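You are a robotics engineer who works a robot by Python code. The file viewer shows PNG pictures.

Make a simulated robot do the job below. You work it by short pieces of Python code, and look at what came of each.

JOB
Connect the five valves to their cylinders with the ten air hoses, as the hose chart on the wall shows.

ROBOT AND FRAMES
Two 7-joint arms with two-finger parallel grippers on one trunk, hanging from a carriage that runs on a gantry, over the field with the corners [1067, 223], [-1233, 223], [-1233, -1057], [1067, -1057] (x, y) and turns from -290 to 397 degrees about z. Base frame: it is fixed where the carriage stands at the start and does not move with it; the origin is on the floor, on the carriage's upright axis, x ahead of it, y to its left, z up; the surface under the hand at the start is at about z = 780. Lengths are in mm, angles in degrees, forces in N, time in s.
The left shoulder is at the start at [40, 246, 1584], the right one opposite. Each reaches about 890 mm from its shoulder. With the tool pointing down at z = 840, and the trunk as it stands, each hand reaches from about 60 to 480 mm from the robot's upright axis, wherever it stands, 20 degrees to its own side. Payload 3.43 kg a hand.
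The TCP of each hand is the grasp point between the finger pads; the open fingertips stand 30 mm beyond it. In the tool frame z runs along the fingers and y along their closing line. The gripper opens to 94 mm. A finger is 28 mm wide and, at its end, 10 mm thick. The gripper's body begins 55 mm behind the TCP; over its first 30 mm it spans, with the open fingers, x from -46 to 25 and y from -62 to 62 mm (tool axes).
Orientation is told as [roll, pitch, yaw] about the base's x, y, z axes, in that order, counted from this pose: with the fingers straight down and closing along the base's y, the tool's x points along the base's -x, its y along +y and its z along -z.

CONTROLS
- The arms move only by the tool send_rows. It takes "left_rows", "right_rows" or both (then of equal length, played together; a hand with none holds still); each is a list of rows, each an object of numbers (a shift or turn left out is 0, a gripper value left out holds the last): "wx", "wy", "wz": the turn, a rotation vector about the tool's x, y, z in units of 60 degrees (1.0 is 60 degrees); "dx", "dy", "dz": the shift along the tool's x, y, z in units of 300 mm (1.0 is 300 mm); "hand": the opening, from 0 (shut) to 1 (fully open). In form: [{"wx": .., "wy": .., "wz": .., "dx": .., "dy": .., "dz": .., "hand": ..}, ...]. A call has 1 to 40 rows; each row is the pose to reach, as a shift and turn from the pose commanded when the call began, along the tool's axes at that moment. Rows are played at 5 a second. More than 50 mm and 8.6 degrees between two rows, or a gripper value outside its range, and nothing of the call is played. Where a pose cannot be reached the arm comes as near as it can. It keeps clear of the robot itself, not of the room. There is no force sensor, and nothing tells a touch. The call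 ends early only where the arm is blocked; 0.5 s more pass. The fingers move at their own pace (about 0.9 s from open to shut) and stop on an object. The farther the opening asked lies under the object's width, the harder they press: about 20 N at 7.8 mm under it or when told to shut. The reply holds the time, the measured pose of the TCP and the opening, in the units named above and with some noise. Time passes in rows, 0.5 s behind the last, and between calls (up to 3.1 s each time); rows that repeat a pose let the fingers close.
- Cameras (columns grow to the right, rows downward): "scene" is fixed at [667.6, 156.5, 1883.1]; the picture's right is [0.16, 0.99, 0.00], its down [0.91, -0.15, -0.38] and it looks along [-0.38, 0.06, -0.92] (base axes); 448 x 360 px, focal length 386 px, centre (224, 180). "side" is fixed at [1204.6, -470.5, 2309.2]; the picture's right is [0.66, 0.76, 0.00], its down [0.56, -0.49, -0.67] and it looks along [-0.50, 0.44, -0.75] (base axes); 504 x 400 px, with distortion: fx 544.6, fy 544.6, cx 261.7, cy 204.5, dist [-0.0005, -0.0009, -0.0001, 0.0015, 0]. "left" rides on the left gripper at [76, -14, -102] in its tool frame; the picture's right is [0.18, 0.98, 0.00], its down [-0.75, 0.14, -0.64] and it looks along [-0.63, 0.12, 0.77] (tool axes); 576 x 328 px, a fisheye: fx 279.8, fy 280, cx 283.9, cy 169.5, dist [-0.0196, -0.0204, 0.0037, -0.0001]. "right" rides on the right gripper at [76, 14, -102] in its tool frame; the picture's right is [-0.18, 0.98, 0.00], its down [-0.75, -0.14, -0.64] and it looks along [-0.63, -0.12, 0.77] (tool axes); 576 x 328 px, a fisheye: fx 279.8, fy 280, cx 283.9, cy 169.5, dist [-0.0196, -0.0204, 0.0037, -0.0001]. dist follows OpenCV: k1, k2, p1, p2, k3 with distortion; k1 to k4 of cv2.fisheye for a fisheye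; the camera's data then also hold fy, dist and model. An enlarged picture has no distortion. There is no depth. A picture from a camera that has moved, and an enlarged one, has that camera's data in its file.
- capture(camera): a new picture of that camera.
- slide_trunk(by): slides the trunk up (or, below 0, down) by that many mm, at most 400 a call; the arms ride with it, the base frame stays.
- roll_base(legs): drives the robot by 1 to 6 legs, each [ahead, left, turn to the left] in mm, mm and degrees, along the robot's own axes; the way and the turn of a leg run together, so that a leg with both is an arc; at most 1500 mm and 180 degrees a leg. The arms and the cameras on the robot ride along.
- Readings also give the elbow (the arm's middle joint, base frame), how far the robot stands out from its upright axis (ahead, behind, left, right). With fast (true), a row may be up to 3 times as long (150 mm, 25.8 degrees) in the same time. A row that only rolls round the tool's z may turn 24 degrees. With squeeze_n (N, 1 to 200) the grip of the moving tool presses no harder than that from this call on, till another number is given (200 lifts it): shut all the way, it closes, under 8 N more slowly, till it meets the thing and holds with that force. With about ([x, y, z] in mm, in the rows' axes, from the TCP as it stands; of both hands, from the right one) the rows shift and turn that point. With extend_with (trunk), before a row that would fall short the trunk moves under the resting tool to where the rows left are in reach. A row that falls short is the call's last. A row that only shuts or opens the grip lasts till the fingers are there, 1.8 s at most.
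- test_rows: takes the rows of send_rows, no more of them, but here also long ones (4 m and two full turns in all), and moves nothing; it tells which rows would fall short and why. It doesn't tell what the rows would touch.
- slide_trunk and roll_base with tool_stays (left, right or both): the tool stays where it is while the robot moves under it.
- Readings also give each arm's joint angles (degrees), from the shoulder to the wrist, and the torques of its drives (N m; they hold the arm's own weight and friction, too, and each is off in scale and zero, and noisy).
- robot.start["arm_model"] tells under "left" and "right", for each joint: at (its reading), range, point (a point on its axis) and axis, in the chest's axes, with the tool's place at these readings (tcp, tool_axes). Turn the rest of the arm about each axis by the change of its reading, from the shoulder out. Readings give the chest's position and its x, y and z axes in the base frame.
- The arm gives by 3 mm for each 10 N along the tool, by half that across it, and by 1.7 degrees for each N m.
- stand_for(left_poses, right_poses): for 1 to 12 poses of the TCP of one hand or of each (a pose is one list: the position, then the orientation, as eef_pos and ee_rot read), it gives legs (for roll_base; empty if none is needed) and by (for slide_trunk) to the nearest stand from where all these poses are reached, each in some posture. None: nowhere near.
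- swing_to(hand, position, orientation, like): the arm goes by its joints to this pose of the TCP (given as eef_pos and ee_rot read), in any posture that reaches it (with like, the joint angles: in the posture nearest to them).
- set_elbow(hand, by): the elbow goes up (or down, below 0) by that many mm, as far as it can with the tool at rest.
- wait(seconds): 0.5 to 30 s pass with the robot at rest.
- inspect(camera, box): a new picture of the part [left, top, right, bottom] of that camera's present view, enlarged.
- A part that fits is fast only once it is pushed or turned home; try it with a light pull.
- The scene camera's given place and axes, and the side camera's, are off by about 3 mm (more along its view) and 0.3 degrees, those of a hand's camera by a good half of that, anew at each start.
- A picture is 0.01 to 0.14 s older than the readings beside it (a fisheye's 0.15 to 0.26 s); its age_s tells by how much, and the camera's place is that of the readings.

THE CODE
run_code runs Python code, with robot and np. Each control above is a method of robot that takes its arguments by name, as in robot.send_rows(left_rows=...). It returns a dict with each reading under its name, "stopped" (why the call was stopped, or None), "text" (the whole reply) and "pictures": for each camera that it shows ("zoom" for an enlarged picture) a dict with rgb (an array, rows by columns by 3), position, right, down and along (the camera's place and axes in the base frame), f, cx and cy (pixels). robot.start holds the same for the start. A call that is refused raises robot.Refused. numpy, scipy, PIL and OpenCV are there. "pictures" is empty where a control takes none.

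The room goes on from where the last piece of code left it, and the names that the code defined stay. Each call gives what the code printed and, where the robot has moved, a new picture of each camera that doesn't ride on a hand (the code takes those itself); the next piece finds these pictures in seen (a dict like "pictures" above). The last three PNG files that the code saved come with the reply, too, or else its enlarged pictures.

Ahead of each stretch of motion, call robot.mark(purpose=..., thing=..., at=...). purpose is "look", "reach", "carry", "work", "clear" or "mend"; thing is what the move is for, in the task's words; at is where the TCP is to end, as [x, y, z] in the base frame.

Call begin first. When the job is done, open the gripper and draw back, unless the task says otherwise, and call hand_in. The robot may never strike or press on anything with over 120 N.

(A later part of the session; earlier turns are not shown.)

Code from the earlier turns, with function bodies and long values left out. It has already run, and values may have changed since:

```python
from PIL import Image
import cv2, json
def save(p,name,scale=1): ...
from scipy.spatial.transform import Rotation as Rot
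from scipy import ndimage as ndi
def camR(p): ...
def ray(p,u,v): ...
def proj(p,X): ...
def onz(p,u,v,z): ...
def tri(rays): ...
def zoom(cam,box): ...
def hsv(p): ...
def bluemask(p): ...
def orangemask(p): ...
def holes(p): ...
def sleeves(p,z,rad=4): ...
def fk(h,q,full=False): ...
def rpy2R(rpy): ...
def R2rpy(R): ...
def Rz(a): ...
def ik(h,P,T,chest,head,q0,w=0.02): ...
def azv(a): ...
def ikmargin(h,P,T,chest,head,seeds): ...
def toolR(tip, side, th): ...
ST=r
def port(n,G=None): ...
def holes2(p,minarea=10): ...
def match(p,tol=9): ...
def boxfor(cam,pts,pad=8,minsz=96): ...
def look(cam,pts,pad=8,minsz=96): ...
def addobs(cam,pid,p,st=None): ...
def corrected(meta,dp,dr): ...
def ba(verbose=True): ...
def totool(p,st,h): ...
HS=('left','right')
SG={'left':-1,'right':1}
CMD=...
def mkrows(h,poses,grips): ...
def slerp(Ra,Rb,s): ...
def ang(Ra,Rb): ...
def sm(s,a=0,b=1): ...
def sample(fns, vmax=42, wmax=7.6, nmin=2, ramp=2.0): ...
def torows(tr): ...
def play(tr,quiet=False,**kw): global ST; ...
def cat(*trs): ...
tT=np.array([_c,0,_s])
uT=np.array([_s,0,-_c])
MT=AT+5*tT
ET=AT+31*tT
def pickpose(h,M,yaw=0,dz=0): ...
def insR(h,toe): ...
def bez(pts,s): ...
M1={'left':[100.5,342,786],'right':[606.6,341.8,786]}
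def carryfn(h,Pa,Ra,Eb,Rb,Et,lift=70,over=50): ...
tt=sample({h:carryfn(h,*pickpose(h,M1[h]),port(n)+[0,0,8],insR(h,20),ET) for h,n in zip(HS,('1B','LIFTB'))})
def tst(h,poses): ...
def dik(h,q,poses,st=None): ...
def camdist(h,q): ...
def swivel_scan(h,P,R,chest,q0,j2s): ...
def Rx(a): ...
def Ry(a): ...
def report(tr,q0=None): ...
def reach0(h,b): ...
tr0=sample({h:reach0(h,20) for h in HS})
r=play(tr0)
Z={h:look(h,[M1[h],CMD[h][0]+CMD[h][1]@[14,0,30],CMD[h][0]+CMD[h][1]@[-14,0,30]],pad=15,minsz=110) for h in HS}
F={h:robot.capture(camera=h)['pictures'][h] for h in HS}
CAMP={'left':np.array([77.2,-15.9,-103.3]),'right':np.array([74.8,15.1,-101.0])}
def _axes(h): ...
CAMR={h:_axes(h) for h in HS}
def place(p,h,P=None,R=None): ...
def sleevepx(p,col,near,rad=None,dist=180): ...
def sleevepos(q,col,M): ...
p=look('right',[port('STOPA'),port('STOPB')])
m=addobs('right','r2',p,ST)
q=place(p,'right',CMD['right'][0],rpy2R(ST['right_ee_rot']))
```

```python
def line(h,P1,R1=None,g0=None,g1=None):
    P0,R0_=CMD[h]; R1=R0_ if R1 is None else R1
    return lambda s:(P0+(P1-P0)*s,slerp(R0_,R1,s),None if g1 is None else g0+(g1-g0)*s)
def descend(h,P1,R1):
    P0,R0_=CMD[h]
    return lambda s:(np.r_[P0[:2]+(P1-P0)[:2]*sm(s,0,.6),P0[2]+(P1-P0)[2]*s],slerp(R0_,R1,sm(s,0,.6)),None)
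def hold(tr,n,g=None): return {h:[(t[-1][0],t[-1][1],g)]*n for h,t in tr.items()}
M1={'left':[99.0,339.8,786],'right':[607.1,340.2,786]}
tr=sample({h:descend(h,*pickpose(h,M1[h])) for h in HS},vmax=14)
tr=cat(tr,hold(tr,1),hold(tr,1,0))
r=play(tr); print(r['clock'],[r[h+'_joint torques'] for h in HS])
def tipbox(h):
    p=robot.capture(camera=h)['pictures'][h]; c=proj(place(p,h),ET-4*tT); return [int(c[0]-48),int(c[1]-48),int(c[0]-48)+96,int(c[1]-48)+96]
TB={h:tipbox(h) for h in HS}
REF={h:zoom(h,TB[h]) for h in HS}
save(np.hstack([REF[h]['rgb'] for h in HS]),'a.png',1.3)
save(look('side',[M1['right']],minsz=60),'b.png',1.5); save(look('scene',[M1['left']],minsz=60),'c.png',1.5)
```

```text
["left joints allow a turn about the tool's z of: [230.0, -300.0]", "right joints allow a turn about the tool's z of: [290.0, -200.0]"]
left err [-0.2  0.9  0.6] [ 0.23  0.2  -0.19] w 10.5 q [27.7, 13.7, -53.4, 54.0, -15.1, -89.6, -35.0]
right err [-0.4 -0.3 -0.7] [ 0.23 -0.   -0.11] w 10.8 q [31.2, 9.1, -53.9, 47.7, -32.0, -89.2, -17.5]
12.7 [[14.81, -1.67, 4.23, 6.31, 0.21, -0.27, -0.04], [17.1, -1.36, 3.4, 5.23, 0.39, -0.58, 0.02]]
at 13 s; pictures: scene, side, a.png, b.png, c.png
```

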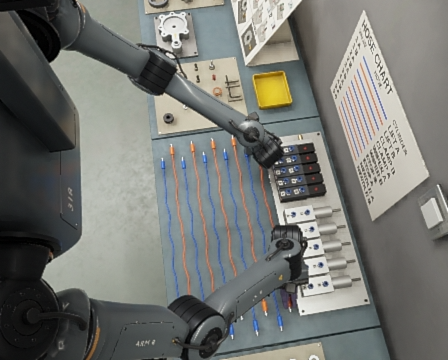

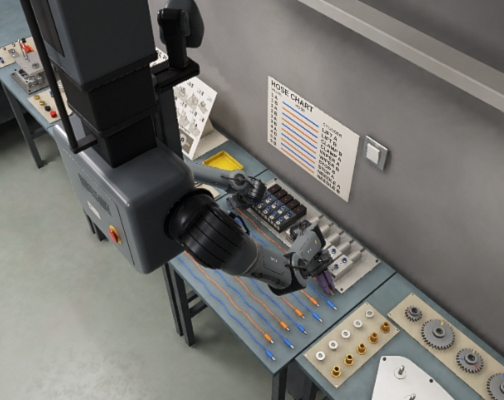

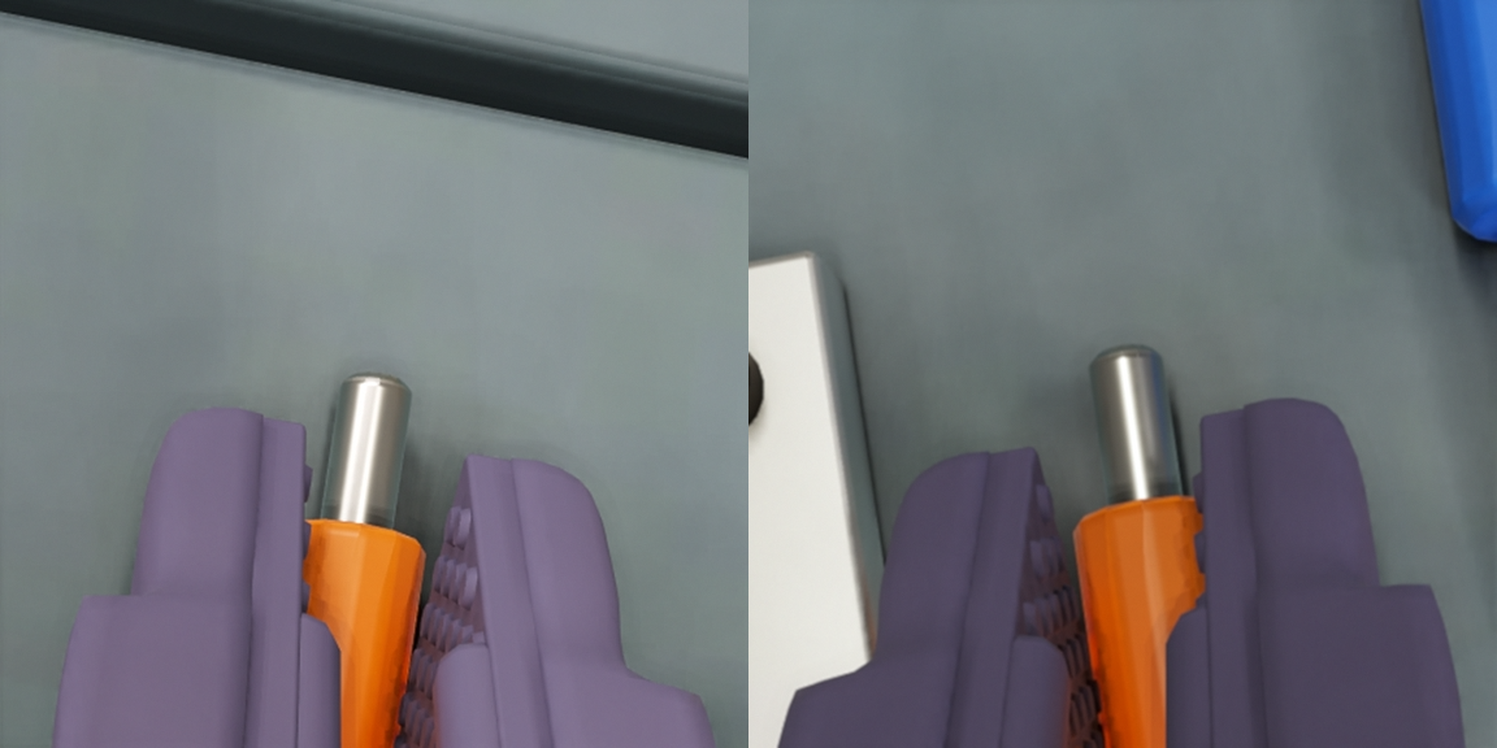

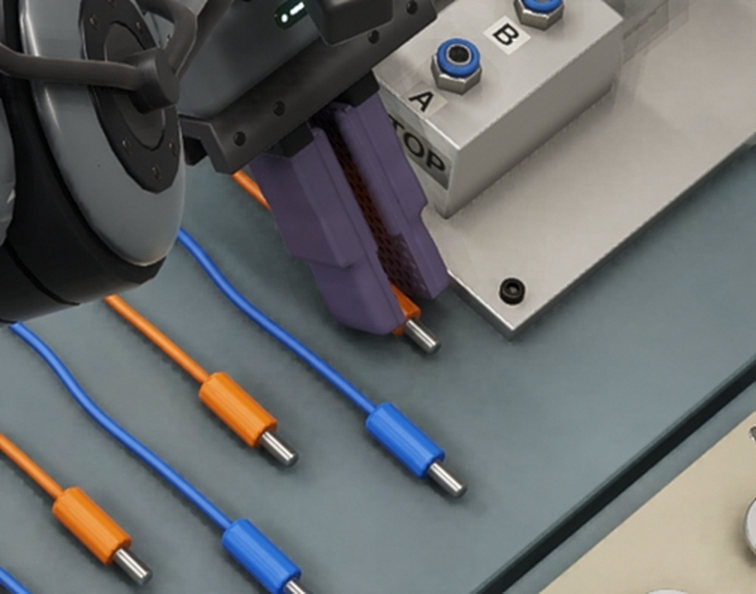

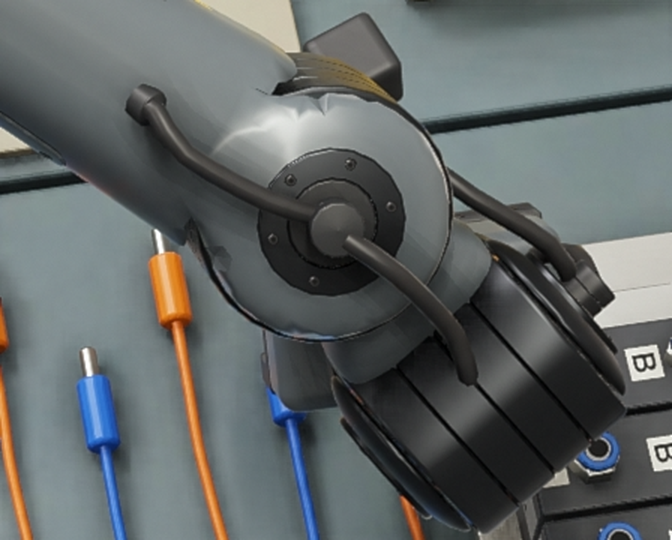

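```python
STt=ET-39*tT  # sleeve top in the tool frame
def carryfn(h,Eb,Rb,Et=None,lift=110,over=30,inw=45,rot=(0.04,0.9)):
    Pa,Ra=CMD[h]; Et=ET if Et is None else Et; St=Et-39*tT
    Sa=Pa+Ra@St; Sb=np.array(Eb)+Rb@(St-Et)
    ctrl=[Sa,Sa+[-SG[h]*inw*.4,0,lift*.8],np.array([Sa[0]-SG[h]*inw*1.6,Sa[1]*.8+Sb[1]*.2,Sa[2]+lift*1.7]),Sb+[0,0,over],Sb]
    def f(s):
        R=slerp(Ra,Rb,sm(s,*rot)); return bez(ctrl,s)-R@St,R,None
    return f
def keypts(P,R):
    pts=[ET]+[[x,y,30] for x in(-14,14) for y in(-17,17)]+[[x,y,-55] for x in(-25,25) for y in(-47,47)]+[[-46,y,-55] for y in(-18,18)]+[[96,y,-90] for y in(-35,35)]
    return P+np.array(pts,float)@R.T
def showpath(tr):
    for i in range(len(tr['left'])):
        S={h:tr[h][i][0]+tr[h][i][1]@STt for h in HS}; K=np.vstack([keypts(*tr[h][i][:2]) for h in HS]); over=K[K[:,1]>372]
        print(i+1,'dist',round(np.linalg.norm(S['left']-S['right'])),'S',S['left'].round(),S['right'].round(),'hose dir',(-tr['left'][i][1]@tT).round(2),'low',K[:,2].min().round(),'low over plate',over[:,2].min().round() if len(over) else None)
TOE={'left':20,'right':20}; TG={'left':'2B','right':'CLAMPA'}
tr=sample({h:carryfn(h,port(TG[h])+[0,0,55],insR(h,TOE[h]),over=15) for h in HS}); showpath(tr); report(tr)
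t_=robot.test_rows(**torows(tr))['text']; print(t_)
if 'every row' in t_:
    robot.mark(purpose='carry',thing='orange hose to valve 2 B and CLAMP A',at=[float(v) for v in tr['left'][-1][0]])
    r=play(tr)
    save(zoom('side',[200,110,400,300]),'a.png',2)
    F={h:robot.capture(camera=h)['pictures'][h] for h in HS}
    save(np.hstack([F[h]['rgb'][::-1,::-1] for h in HS]),'b.png',1.3)
    Z={h:zoom(h,TB[h]) for h in HS}; save(np.hstack([Z[h]['rgb'] for h in HS]),'c.png',1.3)
```

```text
1 dist 478 S [114. 340. 796.] [592. 340. 796.] hose dir [ 1. -0. -0.] low 790.0 low over plate 848.0
2 dist 461 S [122. 341. 825.] [583. 341. 825.] hose dir [1.   0.02 0.03] low 819.0 low over plate 880.0
3 dist 438 S [132. 345. 854.] [571. 343. 854.] hose dir [0.99 0.08 0.12] low 846.0 low over plate 916.0
4 dist 420 S [140. 349. 872.] [560. 346. 872.] hose dir [0.97 0.13 0.21] low 862.0 low over plate 940.0
5 dist 403 S [147. 353. 885.] [550. 348. 885.] hose dir [0.93 0.17 0.31] low 873.0 low over plate 947.0
6 dist 386 S [153. 358. 897.] [539. 351. 897.] hose dir [0.89 0.21 0.41] low 881.0 low over plate 892.0
7 dist 370 S [159. 363. 907.] [529. 354. 907.] hose dir [0.84 0.23 0.5 ] low 887.0 low over plate 902.0
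8 dist 354 S [164. 368. 915.] [518. 357. 915.] hose dir [0.77 0.25 0.59] low 892.0 low over plate 911.0
9 dist 338 S [169. 373. 923.] [507. 360. 923.] hose dir [0.7  0.26 0.67] low 896.0 low over plate 916.0
10 dist 321 S [174. 379. 929.] [495. 363. 929.] hose dir [0.62 0.25 0.74] low 900.0 low over plate 919.0
11 dist 305 S [179. 385. 934.] [483. 367. 934.] hose dir [0.53 0.24 0.81] low 902.0 low over plate 902.0
12 dist 287 S [184. 391. 939.] [471. 371. 939.] hose dir [0.44 0.22 0.87] low 905.0 low over plate 905.0
13 dist 270 S [189. 398. 942.] [458. 375. 942.] hose dir [0.35 0.19 0.92] low 906.0 low over plate 906.0
14 dist 251 S [194. 405. 945.] [443. 379. 945.] hose dir [0.25 0.15 0.96] low 907.0 low over plate 907.0
15 dist 231 S [198. 413. 946.] [428. 384. 946.] hose dir [0.15 0.1  0.98] low 908.0 low over plate 908.0
16 dist 209 S [203. 423. 946.] [409. 390. 946.] hose dir [0.06 0.04 1.  ] low 907.0 low over plate 907.0
17 dist 183 S [209. 435. 941.] [388. 397. 941.] hose dir [ 0. -0.  1.] low 902.0 low over plate 902.0
18 dist 175 S [210. 439. 936.] [380. 399. 936.] hose dir [ 0. -0.  1.] low 896.0 low over plate 896.0
  left 18 min cam 83.0 at 3 min j2 -23.0 j4min 57.0 |j5| 23.0 end [  0. -22.  21.  92. -23. -46. -28.]
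  right 18 min cam 73.0 at 4 min j2 8.0 j4min 51.0 |j5| 37.0 end [  1.   8. -37.  93.  12. -41.   9.]
every row is in reach
["left joints allow a turn about the tool's z of: [280.0, -30.0]", "right joints allow a turn about the tool's z of: [50.0, -310.0]"]
left err [1.1 0.2 0.3] [0.16 0.15 0.03] w 10.5 q [-2.8, 0.5, -1.0, 92.8, -19.4, -39.7, 0.4]
right err [ 0.5 -0.3 -1.4] [-0.07 -0.09 -0.08] w 10.8 q [0.4, 6.2, -35.7, 92.7, 11.6, -40.7, 7.0]
at 18 s; pictures: scene, side, a.png, b.png, c.png
```

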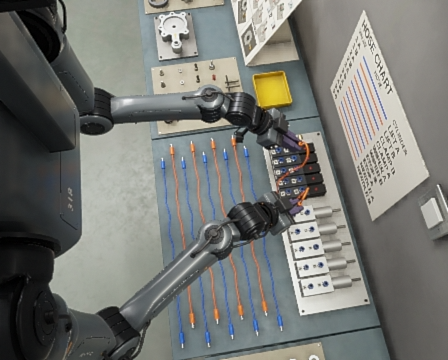

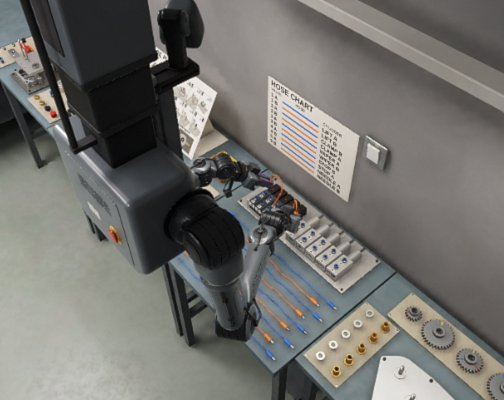

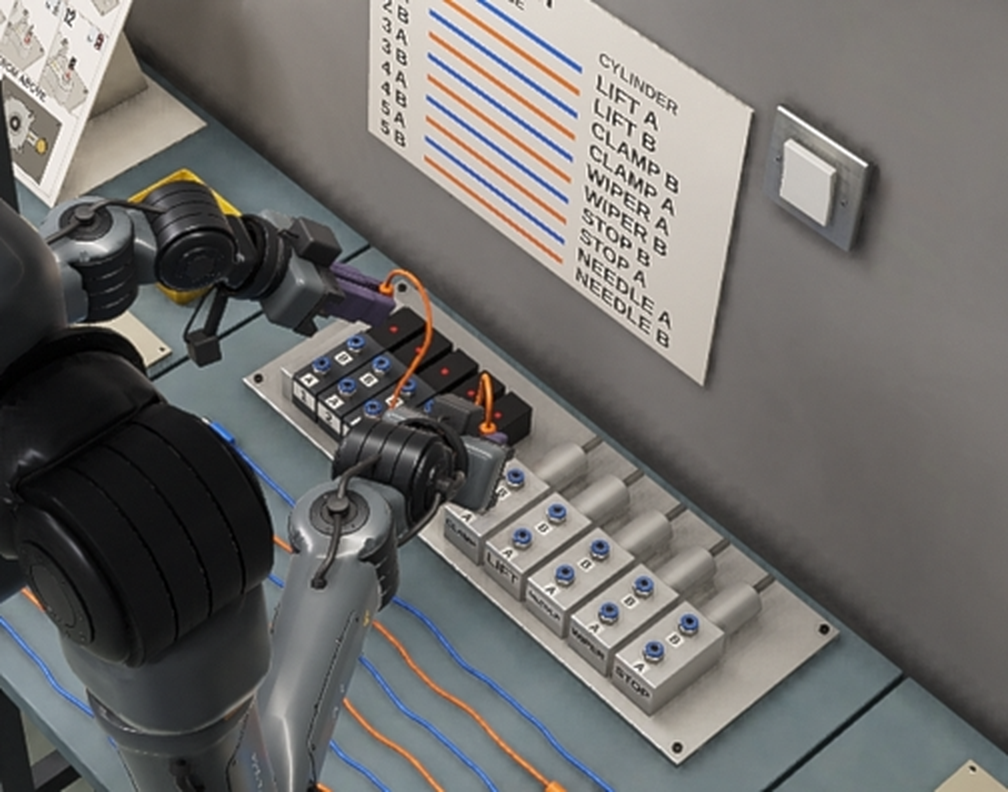

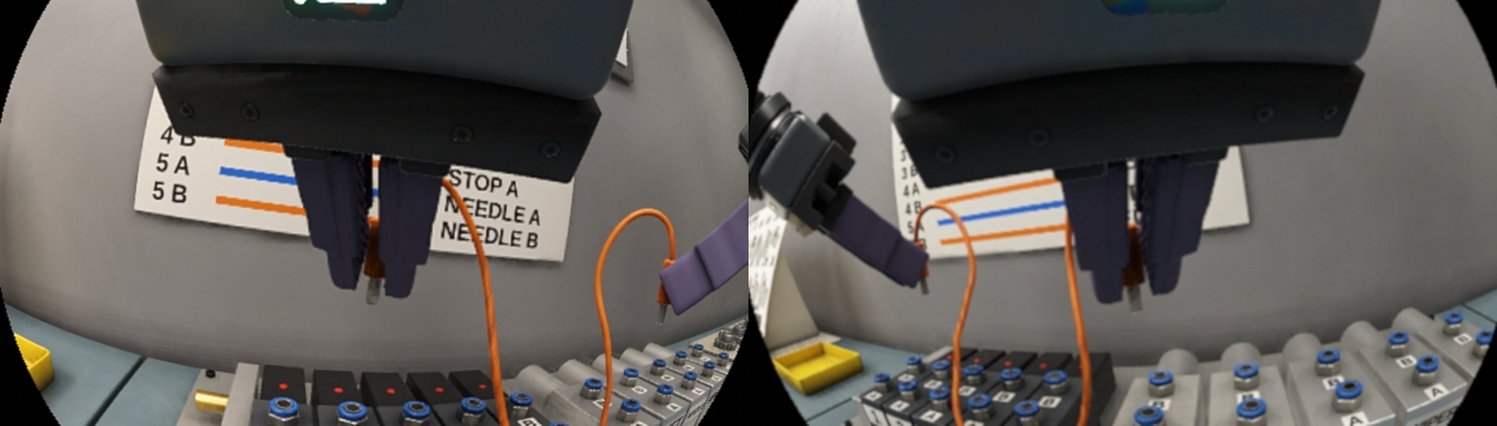

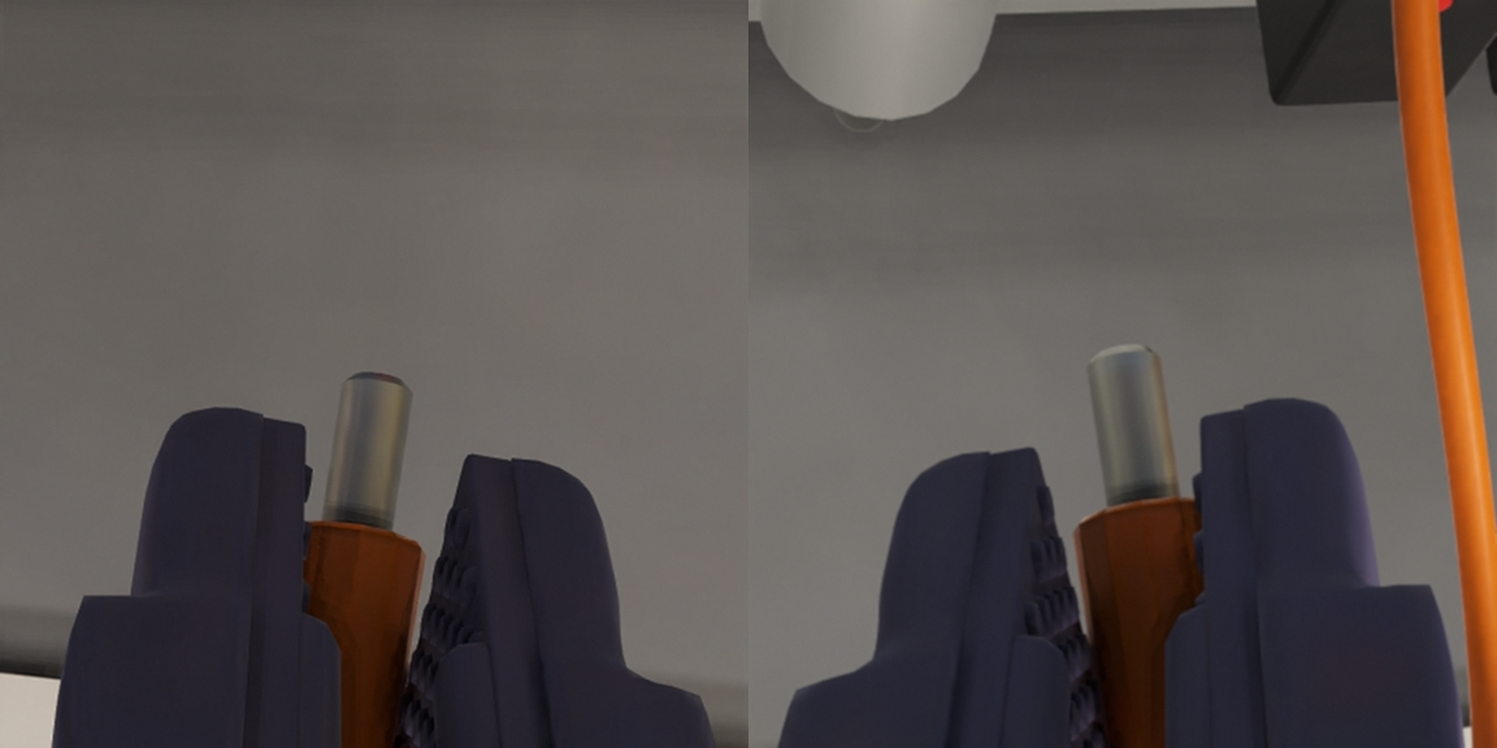

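```python
a=zoom('side',[330,180,380,220]); b=zoom('scene',[350,200,400,240])
save(np.hstack([a['rgb'][:360],b['rgb'][:360]]),'a.png')
print(tri([ray(robot.start['pictures']['side'],339.3,202.0),ray(robot.start['pictures']['scene'],373.5,221)]))
o,d=ray(robot.start['pictures']['scene'],373.5,221); o2,d2=ray(F['left'],(1152-0)/2,0)
print(tri([ray(robot.start['pictures']['scene'],373.5,221),ray(F['left'],575-564/1.3,327-262/1.3)]))
X={h:look(h,[CMD[o][0]+CMD[o][1]@MT],minsz=96) for h,o in zip(HS,HS[::-1])}
save(np.hstack([X[h]['rgb'][::-1,::-1] for h in HS]),'b.png',1.3)
save(zoom('scene',[240,120,350,230]),'c.png',2)
```

```text
(array([439.12, 570.9 , 916.35]), [np.float64(16.95004858658842), np.float64(16.95004858658836)])
(array([450.95, 583.98, 911.15]), [np.float64(3.59195995083785), np.float64(3.591959950837774)])
at 18 s; pictures: a.png, b.png, c.png
```

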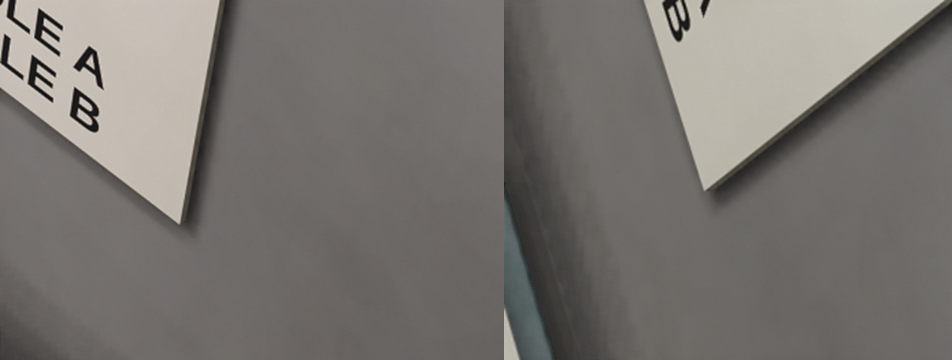

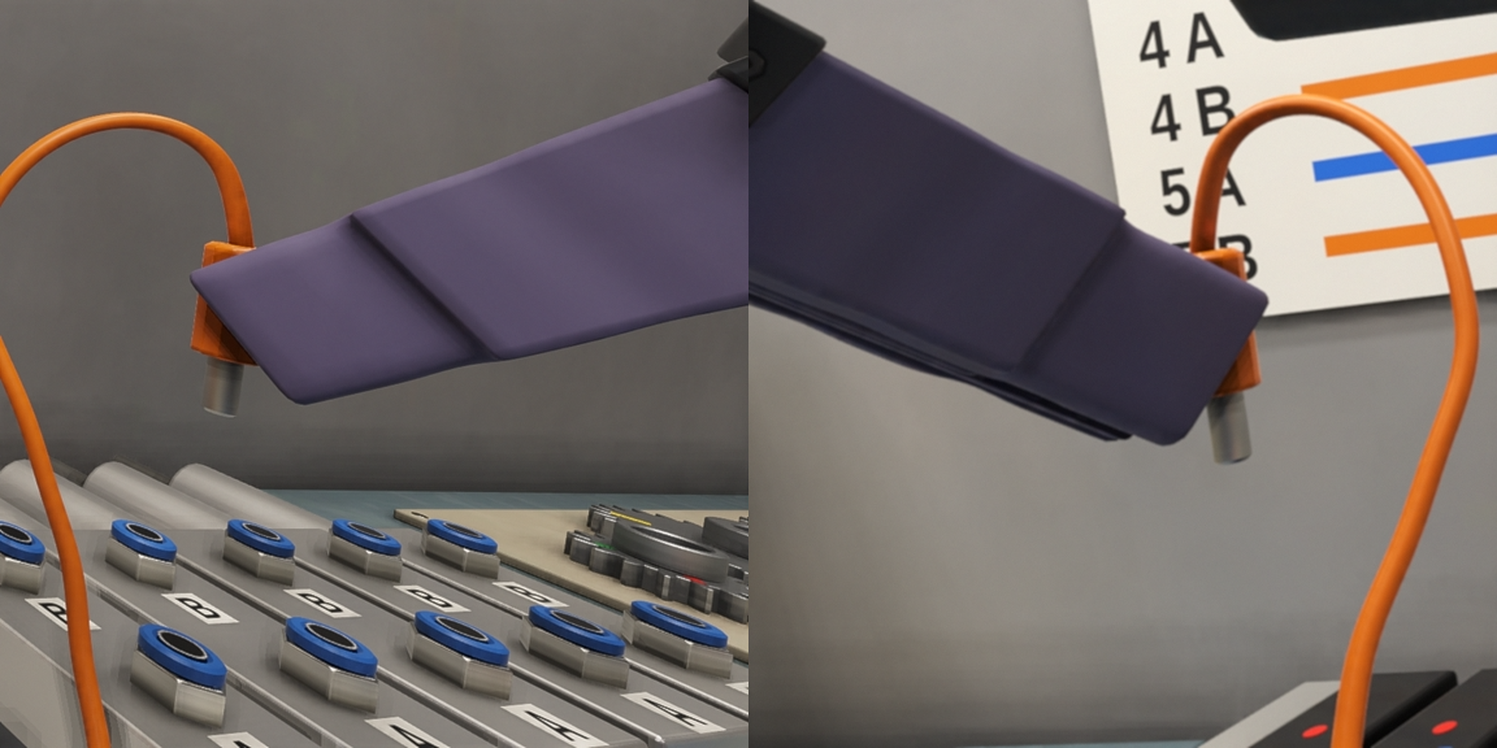

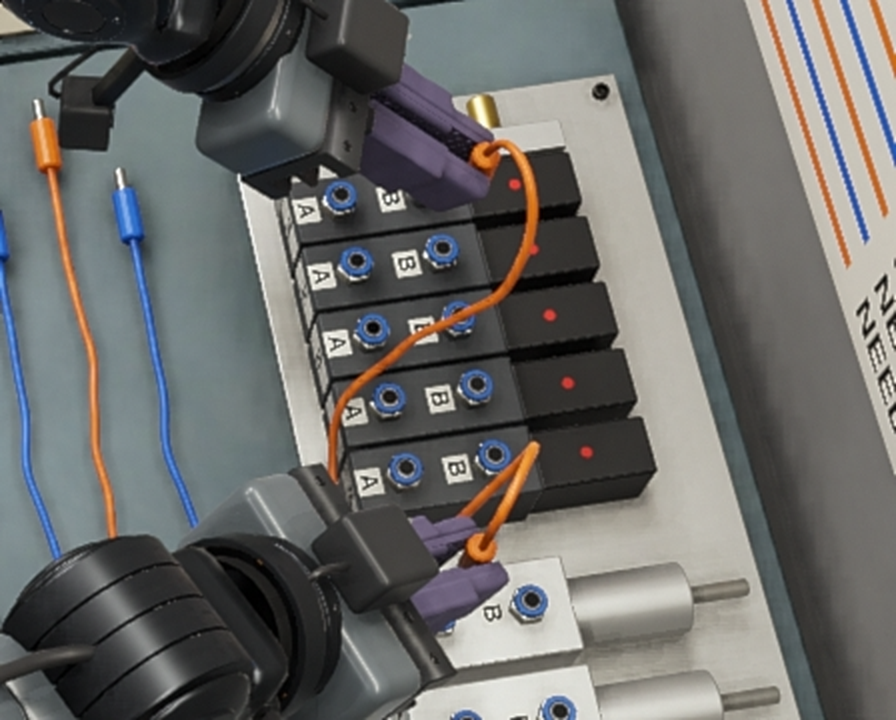

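```python
from scipy.interpolate import CubicSpline, PchipInterpolator
def spl(keys):
    keys=np.array(keys,float); return PchipInterpolator(np.linspace(0,1,len(keys)),keys)
TG={'left':'5B','right':'NEEDLEB'}; TOE={'left':20,'right':20}
def relay(h):
    P,R=CMD[h]; E=P+R@ET; T=port(TG[h]); Rb=insR(h,TOE[h])
    f=spl([E,[E[0]*.8+T[0]*.2,E[1]*.85+T[1]*.15,950],[E[0]*.3+T[0]*.7,465,972],[T[0],505,958],[T[0],515,915],[T[0],490,882],[T[0],452,865],T+[0,0,5]])
    def g(s):
        Rr=slerp(R,Rb,sm(s)); return f(s)-Rr@ET,Rr,None
    return g
tr=sample({h:relay(h) for h in HS},vmax=32); report(tr)
t_=robot.test_rows(**torows(tr))['text']; print(t_)
def views():
    own={h:zoom(h,TB[h]) for h in HS}
    cross={o:look(h,[port(TG[o])+[0,0,8]],minsz=96) for h,o in zip(HS,HS[::-1])}
    return own,cross
if 'every row' in t_:
    robot.mark(purpose='carry',thing='orange hose to valve 5 B and NEEDLE B',at=[float(v) for v in tr['left'][-1][0]])
    r=play(tr)
    own,cross=views()
    save(np.hstack([own[h]['rgb'][::-1,::-1] for h in HS]),'a.png',1.3)
    save(np.hstack([cross[h]['rgb'][::-1,::-1] for h in HS]),'b.png',1.3)
    save(zoom('scene',[240,130,390,310]),'c.png',2)
```

```text
left 13 min cam 138.0 at 5 min j2 -5.0 j4min 77.0 |j5| 21.0 end [  1.  -3. -16.  80.  -2. -32.  -4.]
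  right 13 min cam 141.0 at 3 min j2 6.0 j4min 79.0 |j5| 15.0 end [  1.   8. -19.  83.  -6. -31.   9.]
every row is in reach
["left joints allow a turn about the tool's z of: [290.0, -20.0]", "right joints allow a turn about the tool's z of: [60.0, -290.0]"]
left err [ 0.2  0.1 -0.4] [0.09 0.24 0.21] w 10.5 q [0.6, -3.4, -15.7, 79.8, -1.5, -31.4, -4.7]
right err [-0.1  0.7 -0.2] [-0.07 -0.09 -0.08] w 10.8 q [1.3, 8.0, -19.3, 82.6, -6.4, -30.9, 9.2]
at 21 s; pictures: scene, side, a.png, b.png, c.png
```

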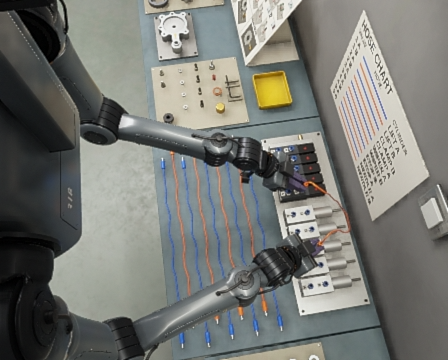

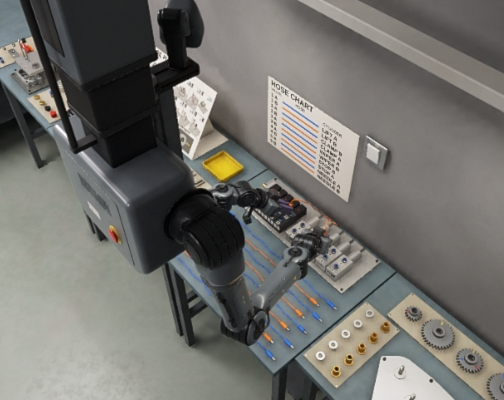

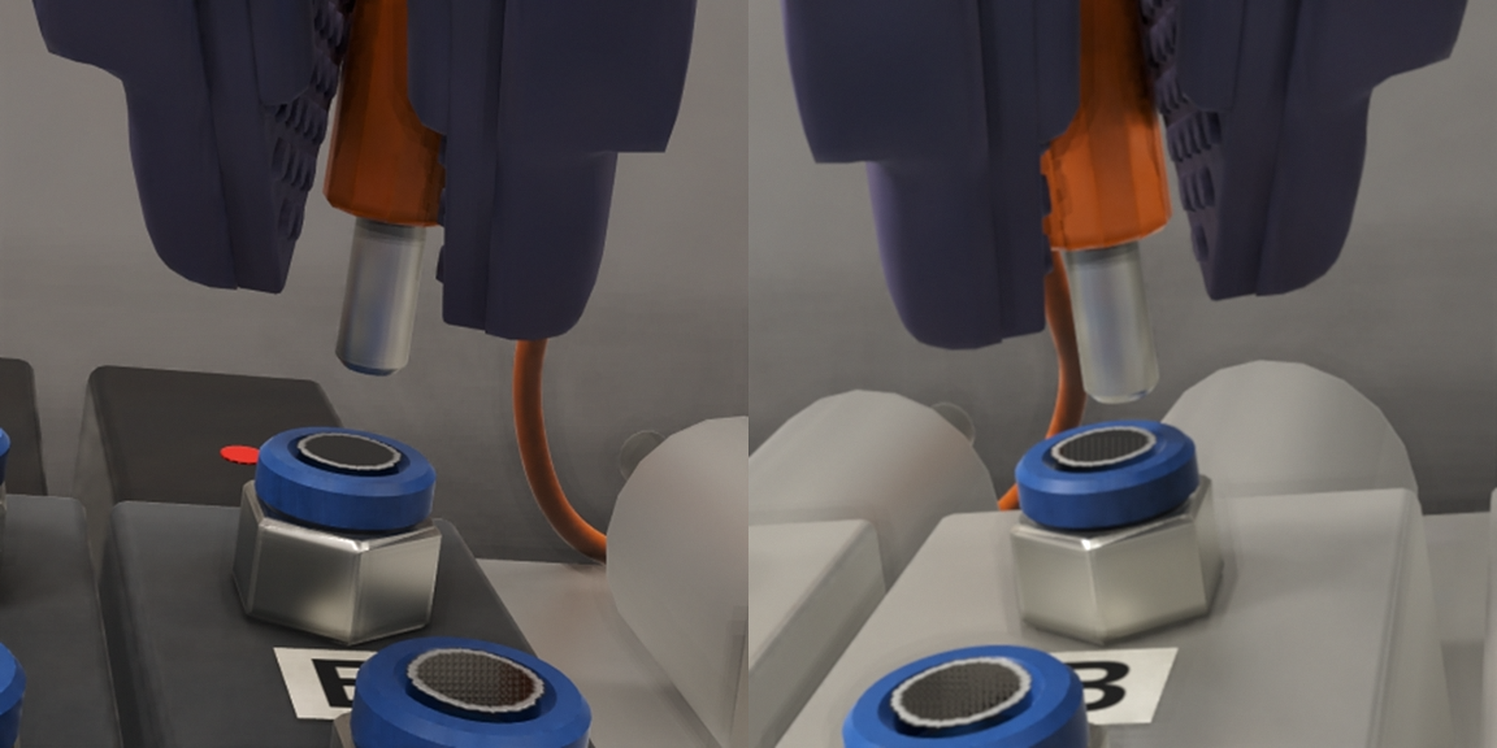

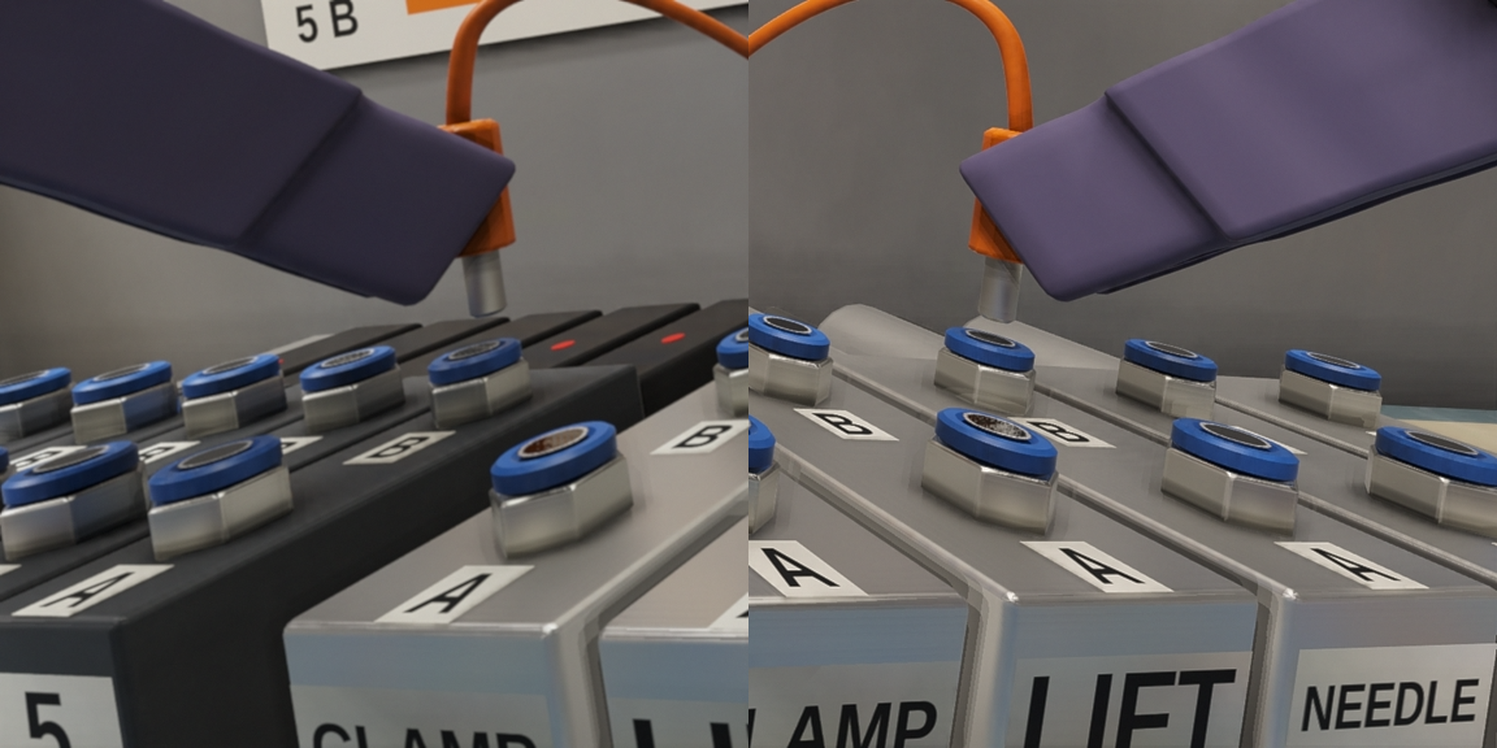

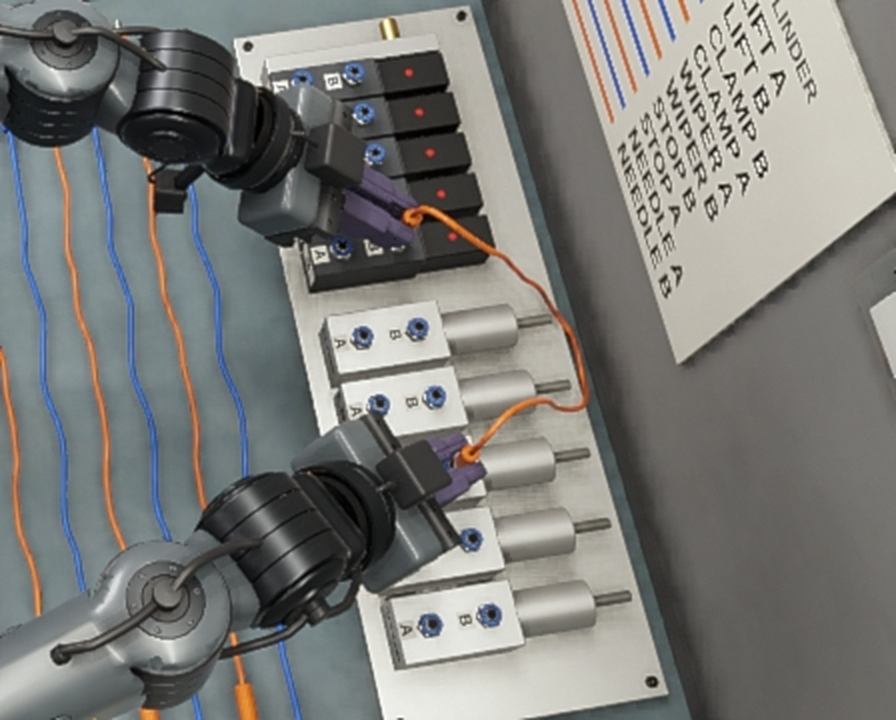

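```python
from PIL import ImageDraw
def projN(q,X):
    c=(np.asarray(X,float)-q['position'])@camR(q); return np.c_[q['cx']+q['f']*c[:,0]/c[:,2],q['cy']+q['f']*c[:,1]/c[:,2]]
def samp(img,uv): return ndi.map_coordinates(img,[uv[...,1],uv[...,0]],order=1,mode='nearest')
def basis(a):
    a=a/np.linalg.norm(a); e1=np.cross(a,[1,0,0]); e1/=np.linalg.norm(e1); return e1,np.cross(a,e1)
def circ(C,r,a=np.array([0,0,1.]),n=60):
    e1,e2=basis(a); t=np.linspace(0,2*np.pi,n,endpoint=False); return C+r*(np.cos(t)[:,None]*e1+np.sin(t)[:,None]*e2)
def search(score,rng):
    g=np.arange(-rng,rng+.1,1.0); D=np.stack(np.meshgrid(g,g),-1).reshape(-1,2); s=score(D); d=D[np.argmax(s)]
    g=np.arange(-1,1.01,.125); D=d+np.stack(np.meshgrid(g,g),-1).reshape(-1,2); s=score(D); return D[np.argmax(s)],s.max()
def fitport(q,C,rng_mm=4):
    img=q['rgb'].astype(float); red=ndi.gaussian_filter(img[...,0],0.6); blue=ndi.gaussian_filter(bluemask(q).astype(float),0.8)
    ring=projN(q,circ(C,3.75)); inner=projN(q,circ(C,2.6)); outer=projN(q,circ(C,5.6))
    k=q['f']/((C-q['position'])@q['along'])
    def sc(D):
        D=D[:,None,:]
        return (np.minimum(samp(red,ring+D),150)-samp(red,inner+D)).mean(1)/60+samp(blue,outer+D).mean(1)-samp(blue,inner+D).mean(1)-samp(blue,ring+D).mean(1)*.5
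    d,s=search(sc,int(rng_mm*k)); return projN(q,[C])[0]+d,s,ring+d
def tipmodel(q,E,up):
    v=E-q['position']; v/=np.linalg.norm(v); n=np.cross(up,v); n/=np.linalg.norm(n); f=np.cross(up,n); f*=-np.sign(f@v)
    P=[];N=[]
    for sg in(-1,1):
        for l in np.linspace(1.5,9,14): P.append(E+up*l+sg*n*3); N.append(sg*n)
    for a in np.linspace(-1,1,14): P.append(E+2.3*(np.cos(a)*f+np.sin(a)*n)); N.append(-up)
    for a in np.linspace(-.4,.4,10): P.append(E+up*13+5.6*(np.cos(a)*f+np.sin(a)*n)); N.append(-up)
    P=np.array(P);N=np.array(N); uv=projN(q,P); nn=projN(q,P+N*.1)-uv; return uv,nn/np.linalg.norm(nn,axis=1)[:,None]
def fittip(q,E,up,rng_mm=3.5):
    img=q['rgb'].astype(float); ch=[ndi.gaussian_filter(img[...,i],0.7) for i in range(3)]
    uv,nn=tipmodel(q,E,up); k=q['f']/((E-q['position'])@q['along']); w=np.r_[np.ones(28),np.ones(14),np.ones(10)*.7]
    def sc(D):
        D=D[:,None,:]; g=np.sqrt(sum((samp(c,uv+nn+D)-samp(c,uv-nn+D))**2 for c in ch))
        return (np.sqrt(g)*w).mean(1)
    d,s=search(sc,int(rng_mm*k)); return projN(q,[E])[0]+d,s,uv+d
def curpose(h): return CMD[h][0],CMD[h][1]
def panel(q,c,marks,half=70,scale=3):
    x0,y0=int(c[0]-half),int(c[1]-half); im=Image.fromarray(q['rgb']).crop((x0,y0,x0+2*half,y0+2*half)).resize((420,420),Image.BICUBIC); s=420/(2*half)
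    im=Image.fromarray((255*(np.array(im)/255.)**0.8).astype(np.uint8)); d=ImageDraw.Draw(im)
    for pts,col in marks:
        for u,v in pts: x,y=(u-x0+.5)*s,(v-y0+.5)*s; d.ellipse([x-1,y-1,x+1,y+1],fill=col)
    return np.array(im)[::-1,::-1]
EH={h:ET.copy() for h in HS}
def measure(own,cross,hands=HS,name='m.png'):
    out={}; pans=[]
    for h in hands:
        o=HS[1-HS.index(h)]; P,R=curpose(h); E=P+R@EH[h]; up=-R@tT; C=port(TG[h]); rt=[];rp=[]; row=[]; sc=[]
        for q in (place(own[h],h,P,R),place(cross[h],o,*curpose(o))):
            ut,s1,m1=fittip(q,E,up); upx,s2,m2=fitport(q,C); rt.append(ray(q,*ut)); rp.append(ray(q,*upx)); sc+=[round(s1,1),round(s2,1)]
            k=q['f']/((E-q['position'])@q['along']); row.append(panel(q,(ut+upx)/2+[0,5*k],[(m1,(0,255,0)),(m2,(255,0,0)),([ut,upx],(255,255,0))],half=int(17*k)))
        Xt,e1=tri(rt); Xp,e2=tri(rp); out[h]=(Xt-Xp,Xt,Xp)
        print(h,'tip-port',(Xt-Xp).round(2),'| tip in tool vs nominal (t,u,y)',np.array([(R.T@(Xt-P)-ET)@a for a in(tT,uT,[0,1,0])]).round(2),'port',(Xp-C).round(2),'res',np.round([e1[0],e2[0]],2),'scores',sc)
        pans.append(np.hstack(row))
    save(np.vstack(pans),name); return out
mm=measure(own,cross)
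```

```text
left tip-port [1.57 3.57 7.16] | tip in tool vs nominal (t,u,y) [-1.01 -2.66  0.08] port [-0.74 -1.04 -1.15] res [0.68 1.98] scores [np.float64(4.8), np.float64(1.7), np.float64(4.9), np.float64(0.5)]
right tip-port [1.7  1.26 2.1 ] | tip in tool vs nominal (t,u,y) [ 2.19 -1.13 -0.05] port [-2.04 -0.18  0.71] res [1.53 0.07] scores [np.float64(5.7), np.float64(2.1), np.float64(4.9), np.float64(1.1)]
at 21 s; pictures: m.png
```

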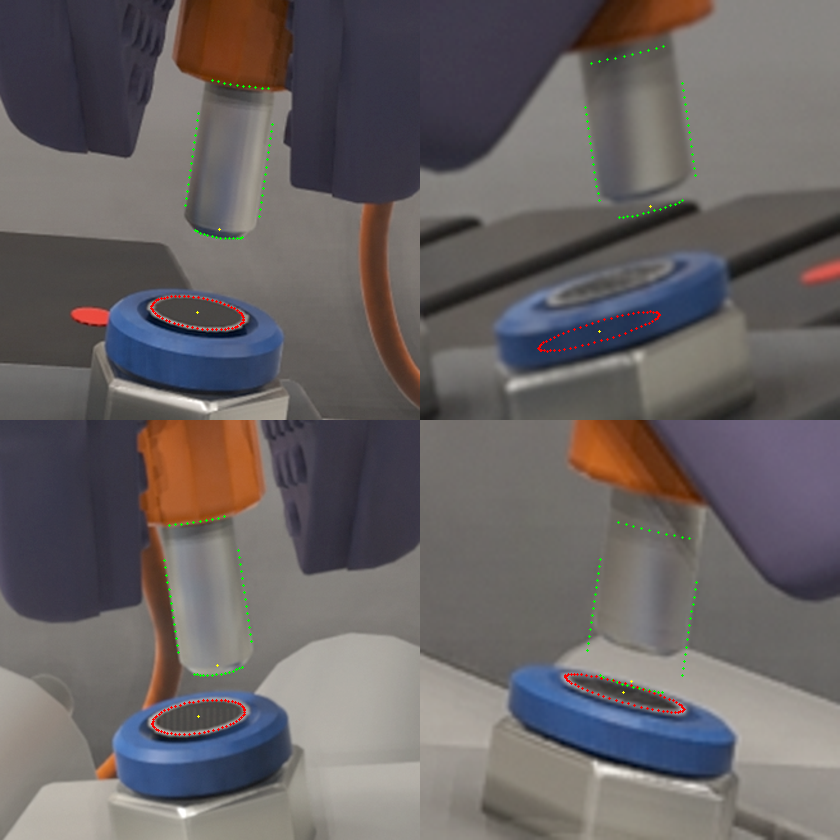

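```python
from scipy.spatial import ConvexHull
from scipy.optimize import minimize
def outline(q,circles,n=70):
    uv=projN(q,np.vstack(circles)); hv=uv[ConvexHull(uv).vertices]; hv=np.vstack([hv,hv[:1]])
    L=np.r_[0,np.cumsum(np.linalg.norm(np.diff(hv,axis=0),axis=1))]; t=np.linspace(0,L[-1],n,endpoint=False)
    at=lambda t:np.c_[np.interp(t%L[-1],L,hv[:,0]),np.interp(t%L[-1],L,hv[:,1])]
    P=at(t); T=at(t+.5)-at(t-.5); N=np.c_[T[:,1],-T[:,0]]; N/=np.linalg.norm(N,axis=1)[:,None]; return P,N
def colness(q,col):
    im=q['rgb'].astype(float); r,g,b=im[...,0],im[...,1],im[...,2]
    v=(b-r)/(b+r+10) if col=='b' else (r-b)/(b+r+10)
    if col=='b': v=v*np.clip((g-r)/(b-r+1e-3+(b<=r)*1e3)/0.25,0,1)
    return ndi.gaussian_filter(np.clip((v-0.08)/0.32,0,1),0.6)
COL=[5.8,7.0,-0.8,-4.0]
def collar(q,C,par=None):
    r0,r1,z1,z2=COL if par is None else par
    return outline(q,[circ(C+[0,0,-.1],r0),circ(C+[0,0,z1],r1),circ(C+[0,0,z2],r1)])
for h in HS:
    P,R=curpose(h); q=place(own[h],h,P,R); C=port(TG[h]); u,s,_=fitport(q,C); d=u-projN(q,[C])[0]; bl=colness(q,'b')
    def cost(par,w):
        Pp,N=collar(q,C,par); return -(samp(bl,Pp+d-w*N)-samp(bl,Pp+d+w*N)).mean()
    x=np.array(COL)
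    for w in (4,2,1): x=minimize(cost,x,args=(w,),method='Nelder-Mead').x
    print(h,x,cost(x,1))
    E=P+R@ET; up=-R@tT; ut,_,_=fittip(q,E,up); d=ut-projN(q,[E])[0]
for h in HS:
    print(h,(MT),ET)
```

```text
left [ 5.73  6.94 -0.79 -3.67] -0.4727246248487071
right [ 5.92  6.91 -0.79 -3.73] -0.44315804711977086
left [-6.63  0.   29.  ] [13.28  0.   45.71]
right [-6.63  0.   29.  ] [13.28  0.   45.71]
at 21 s; pictures: none, as the robot has not moved
```

```python
COL=[5.8,6.92,-0.8,-3.7]
def colness(q,col):
    im=ndi.gaussian_filter(q['rgb'].astype(float),(0.6,0.6,0)); r,g,b=im[...,0],im[...,1],im[...,2]
    if col=='b': return np.clip(((b-r)/(b+r+10)-0.05)/0.30,0,1)*np.clip((g-r)/8,0,1)
    return np.clip(((r-b)/(b+r+10)-0.12)/0.45,0,1)
def fitport(q,C,rng_mm=4,ringw=1.0):
    red=ndi.gaussian_filter(q['rgb'][...,0].astype(float),0.6); bl=colness(q,'b')
    k=q['f']/((C-q['position'])@q['along']); Pp,N=collar(q,C); w=max(1.2,0.2*k)
    ring=projN(q,circ(C,3.75)); inner=projN(q,circ(C,2.9))
    def sc(D):
        D=D[:,None,:]
        return (samp(bl,Pp+D-w*N)-samp(bl,Pp+D+w*N)).mean(1)+ringw*np.clip((samp(red,ring+D)-samp(red,inner+D))/60,-1,1).mean(1)-0.3*samp(bl,inner+D).mean(1)
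    d,s=search(sc,int(rng_mm*k)); return projN(q,[C])[0]+d,s,np.vstack([Pp[::2],ring[::2]])+d
def fittip(q,E,up,rng_mm=3.5,col='o',ownview=False):
    img=q['rgb'].astype(float); ch=[ndi.gaussian_filter(img[...,i],0.7) for i in range(3)]; cm=colness(q,col)
    uv,nn=tipmodel(q,E,up); uv,nn=uv[:42],nn[:42]; k=q['f']/((E-q['position'])@q['along']); w=max(1.2,0.15*k)
    Pp,N=outline(q,[circ(E+up*13,5.3,up),circ(E+up*13.7,5.9,up),circ(E+up*38.3,5.9,up),circ(E+up*39,5.3,up)],n=120)
    if ownview:
        low=np.linalg.norm(Pp-projN(q,[E+up*13])[0],axis=1)<8*k; Pp,N=Pp[low],N[low]
    def sc(D):
        D=D[:,None,:]; g=np.sqrt(sum((samp(c,uv+nn+D)-samp(c,uv-nn+D))**2 for c in ch))
        return np.sqrt(np.minimum(g,50)/50).mean(1)*(1 if ownview else .5)+(samp(cm,Pp+D-w*N)-samp(cm,Pp+D+w*N)).mean(1)*(.6 if ownview else 1.5)
    d,s=search(sc,int(rng_mm*k)); return projN(q,[E])[0]+d,s,np.vstack([uv,Pp[::2]])+d
HC='o'
def measure(own,cross,hands=HS,name='m.png'):
    out={}; pans=[]
    for h in hands:
        o=HS[1-HS.index(h)]; P,R=curpose(h); E=P+R@EH[h]; up=-R@tT; C=port(TG[h]); rt=[];rp=[]; row=[]; sc=[]
        for i,q in enumerate((place(own[h],h,P,R),place(cross[h],o,*curpose(o)))):
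            ut,s1,m1=fittip(q,E,up,col=HC,ownview=i==0); upx,s2,m2=fitport(q,C,ringw=1 if i==0 else .4); rt.append(ray(q,*ut)); rp.append(ray(q,*upx)); sc+=[s1,s2]
            k=q['f']/((E-q['position'])@q['along']); cen=upx+(projN(q,[C+[0,0,9 if i==0 else 19]])-projN(q,[C]))[0]
            row.append(panel(q,cen,[(m1,(0,255,0)),(m2,(255,0,0)),([ut,upx],(255,255,0))],half=int((17 if i==0 else 28)*k*np.linalg.norm(E-q['position'])**.5/((E-q['position'])@q['along'])**.5)))
        def tri2(r):   # on the own camera's ray, nearest to the other camera's
            (o1,d1),(o2,d2)=r; s=np.linalg.lstsq(np.c_[d1,-d2],o2-o1,rcond=None)[0]; return o1+d1*s[0],(o2+d2*s[1]-o1-d1*s[0])[2]
        Xt,e1=tri2(rt); Xp,e2=tri2(rp); out[h]=(Xt-Xp,Xt,Xp)
        print(h,'tip-port',(Xt-Xp).round(2),'| tip in tool (t,u,y)',np.array([(R.T@(Xt-P)-ET)@a for a in(tT,uT,[0,1,0])]).round(2),'port',(Xp-C).round(2),'res',np.round([e1,e2],2),'scores',np.round(sc,2))
        pans.append(np.hstack(row))
    save(np.vstack(pans),name,1.3); return out
mm=measure(own,cross)
```

```text
left tip-port [1.44 2.43 6.04] | tip in tool (t,u,y) [-1.73 -2.28  0.08] port [-0.74 -0.26  0.69] res [-0.31 -0.33] scores [0.81 1.71 0.71 0.65]
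right tip-port [1.9  0.95 3.67] | tip in tool (t,u,y) [ 0.53 -0.87 -0.08] port [-2.13 -0.11  0.8 ] res [-0.46 -0.23] scores [0.99 1.8  0.7  0.8 ]
at 21 s; pictures: m.png
```

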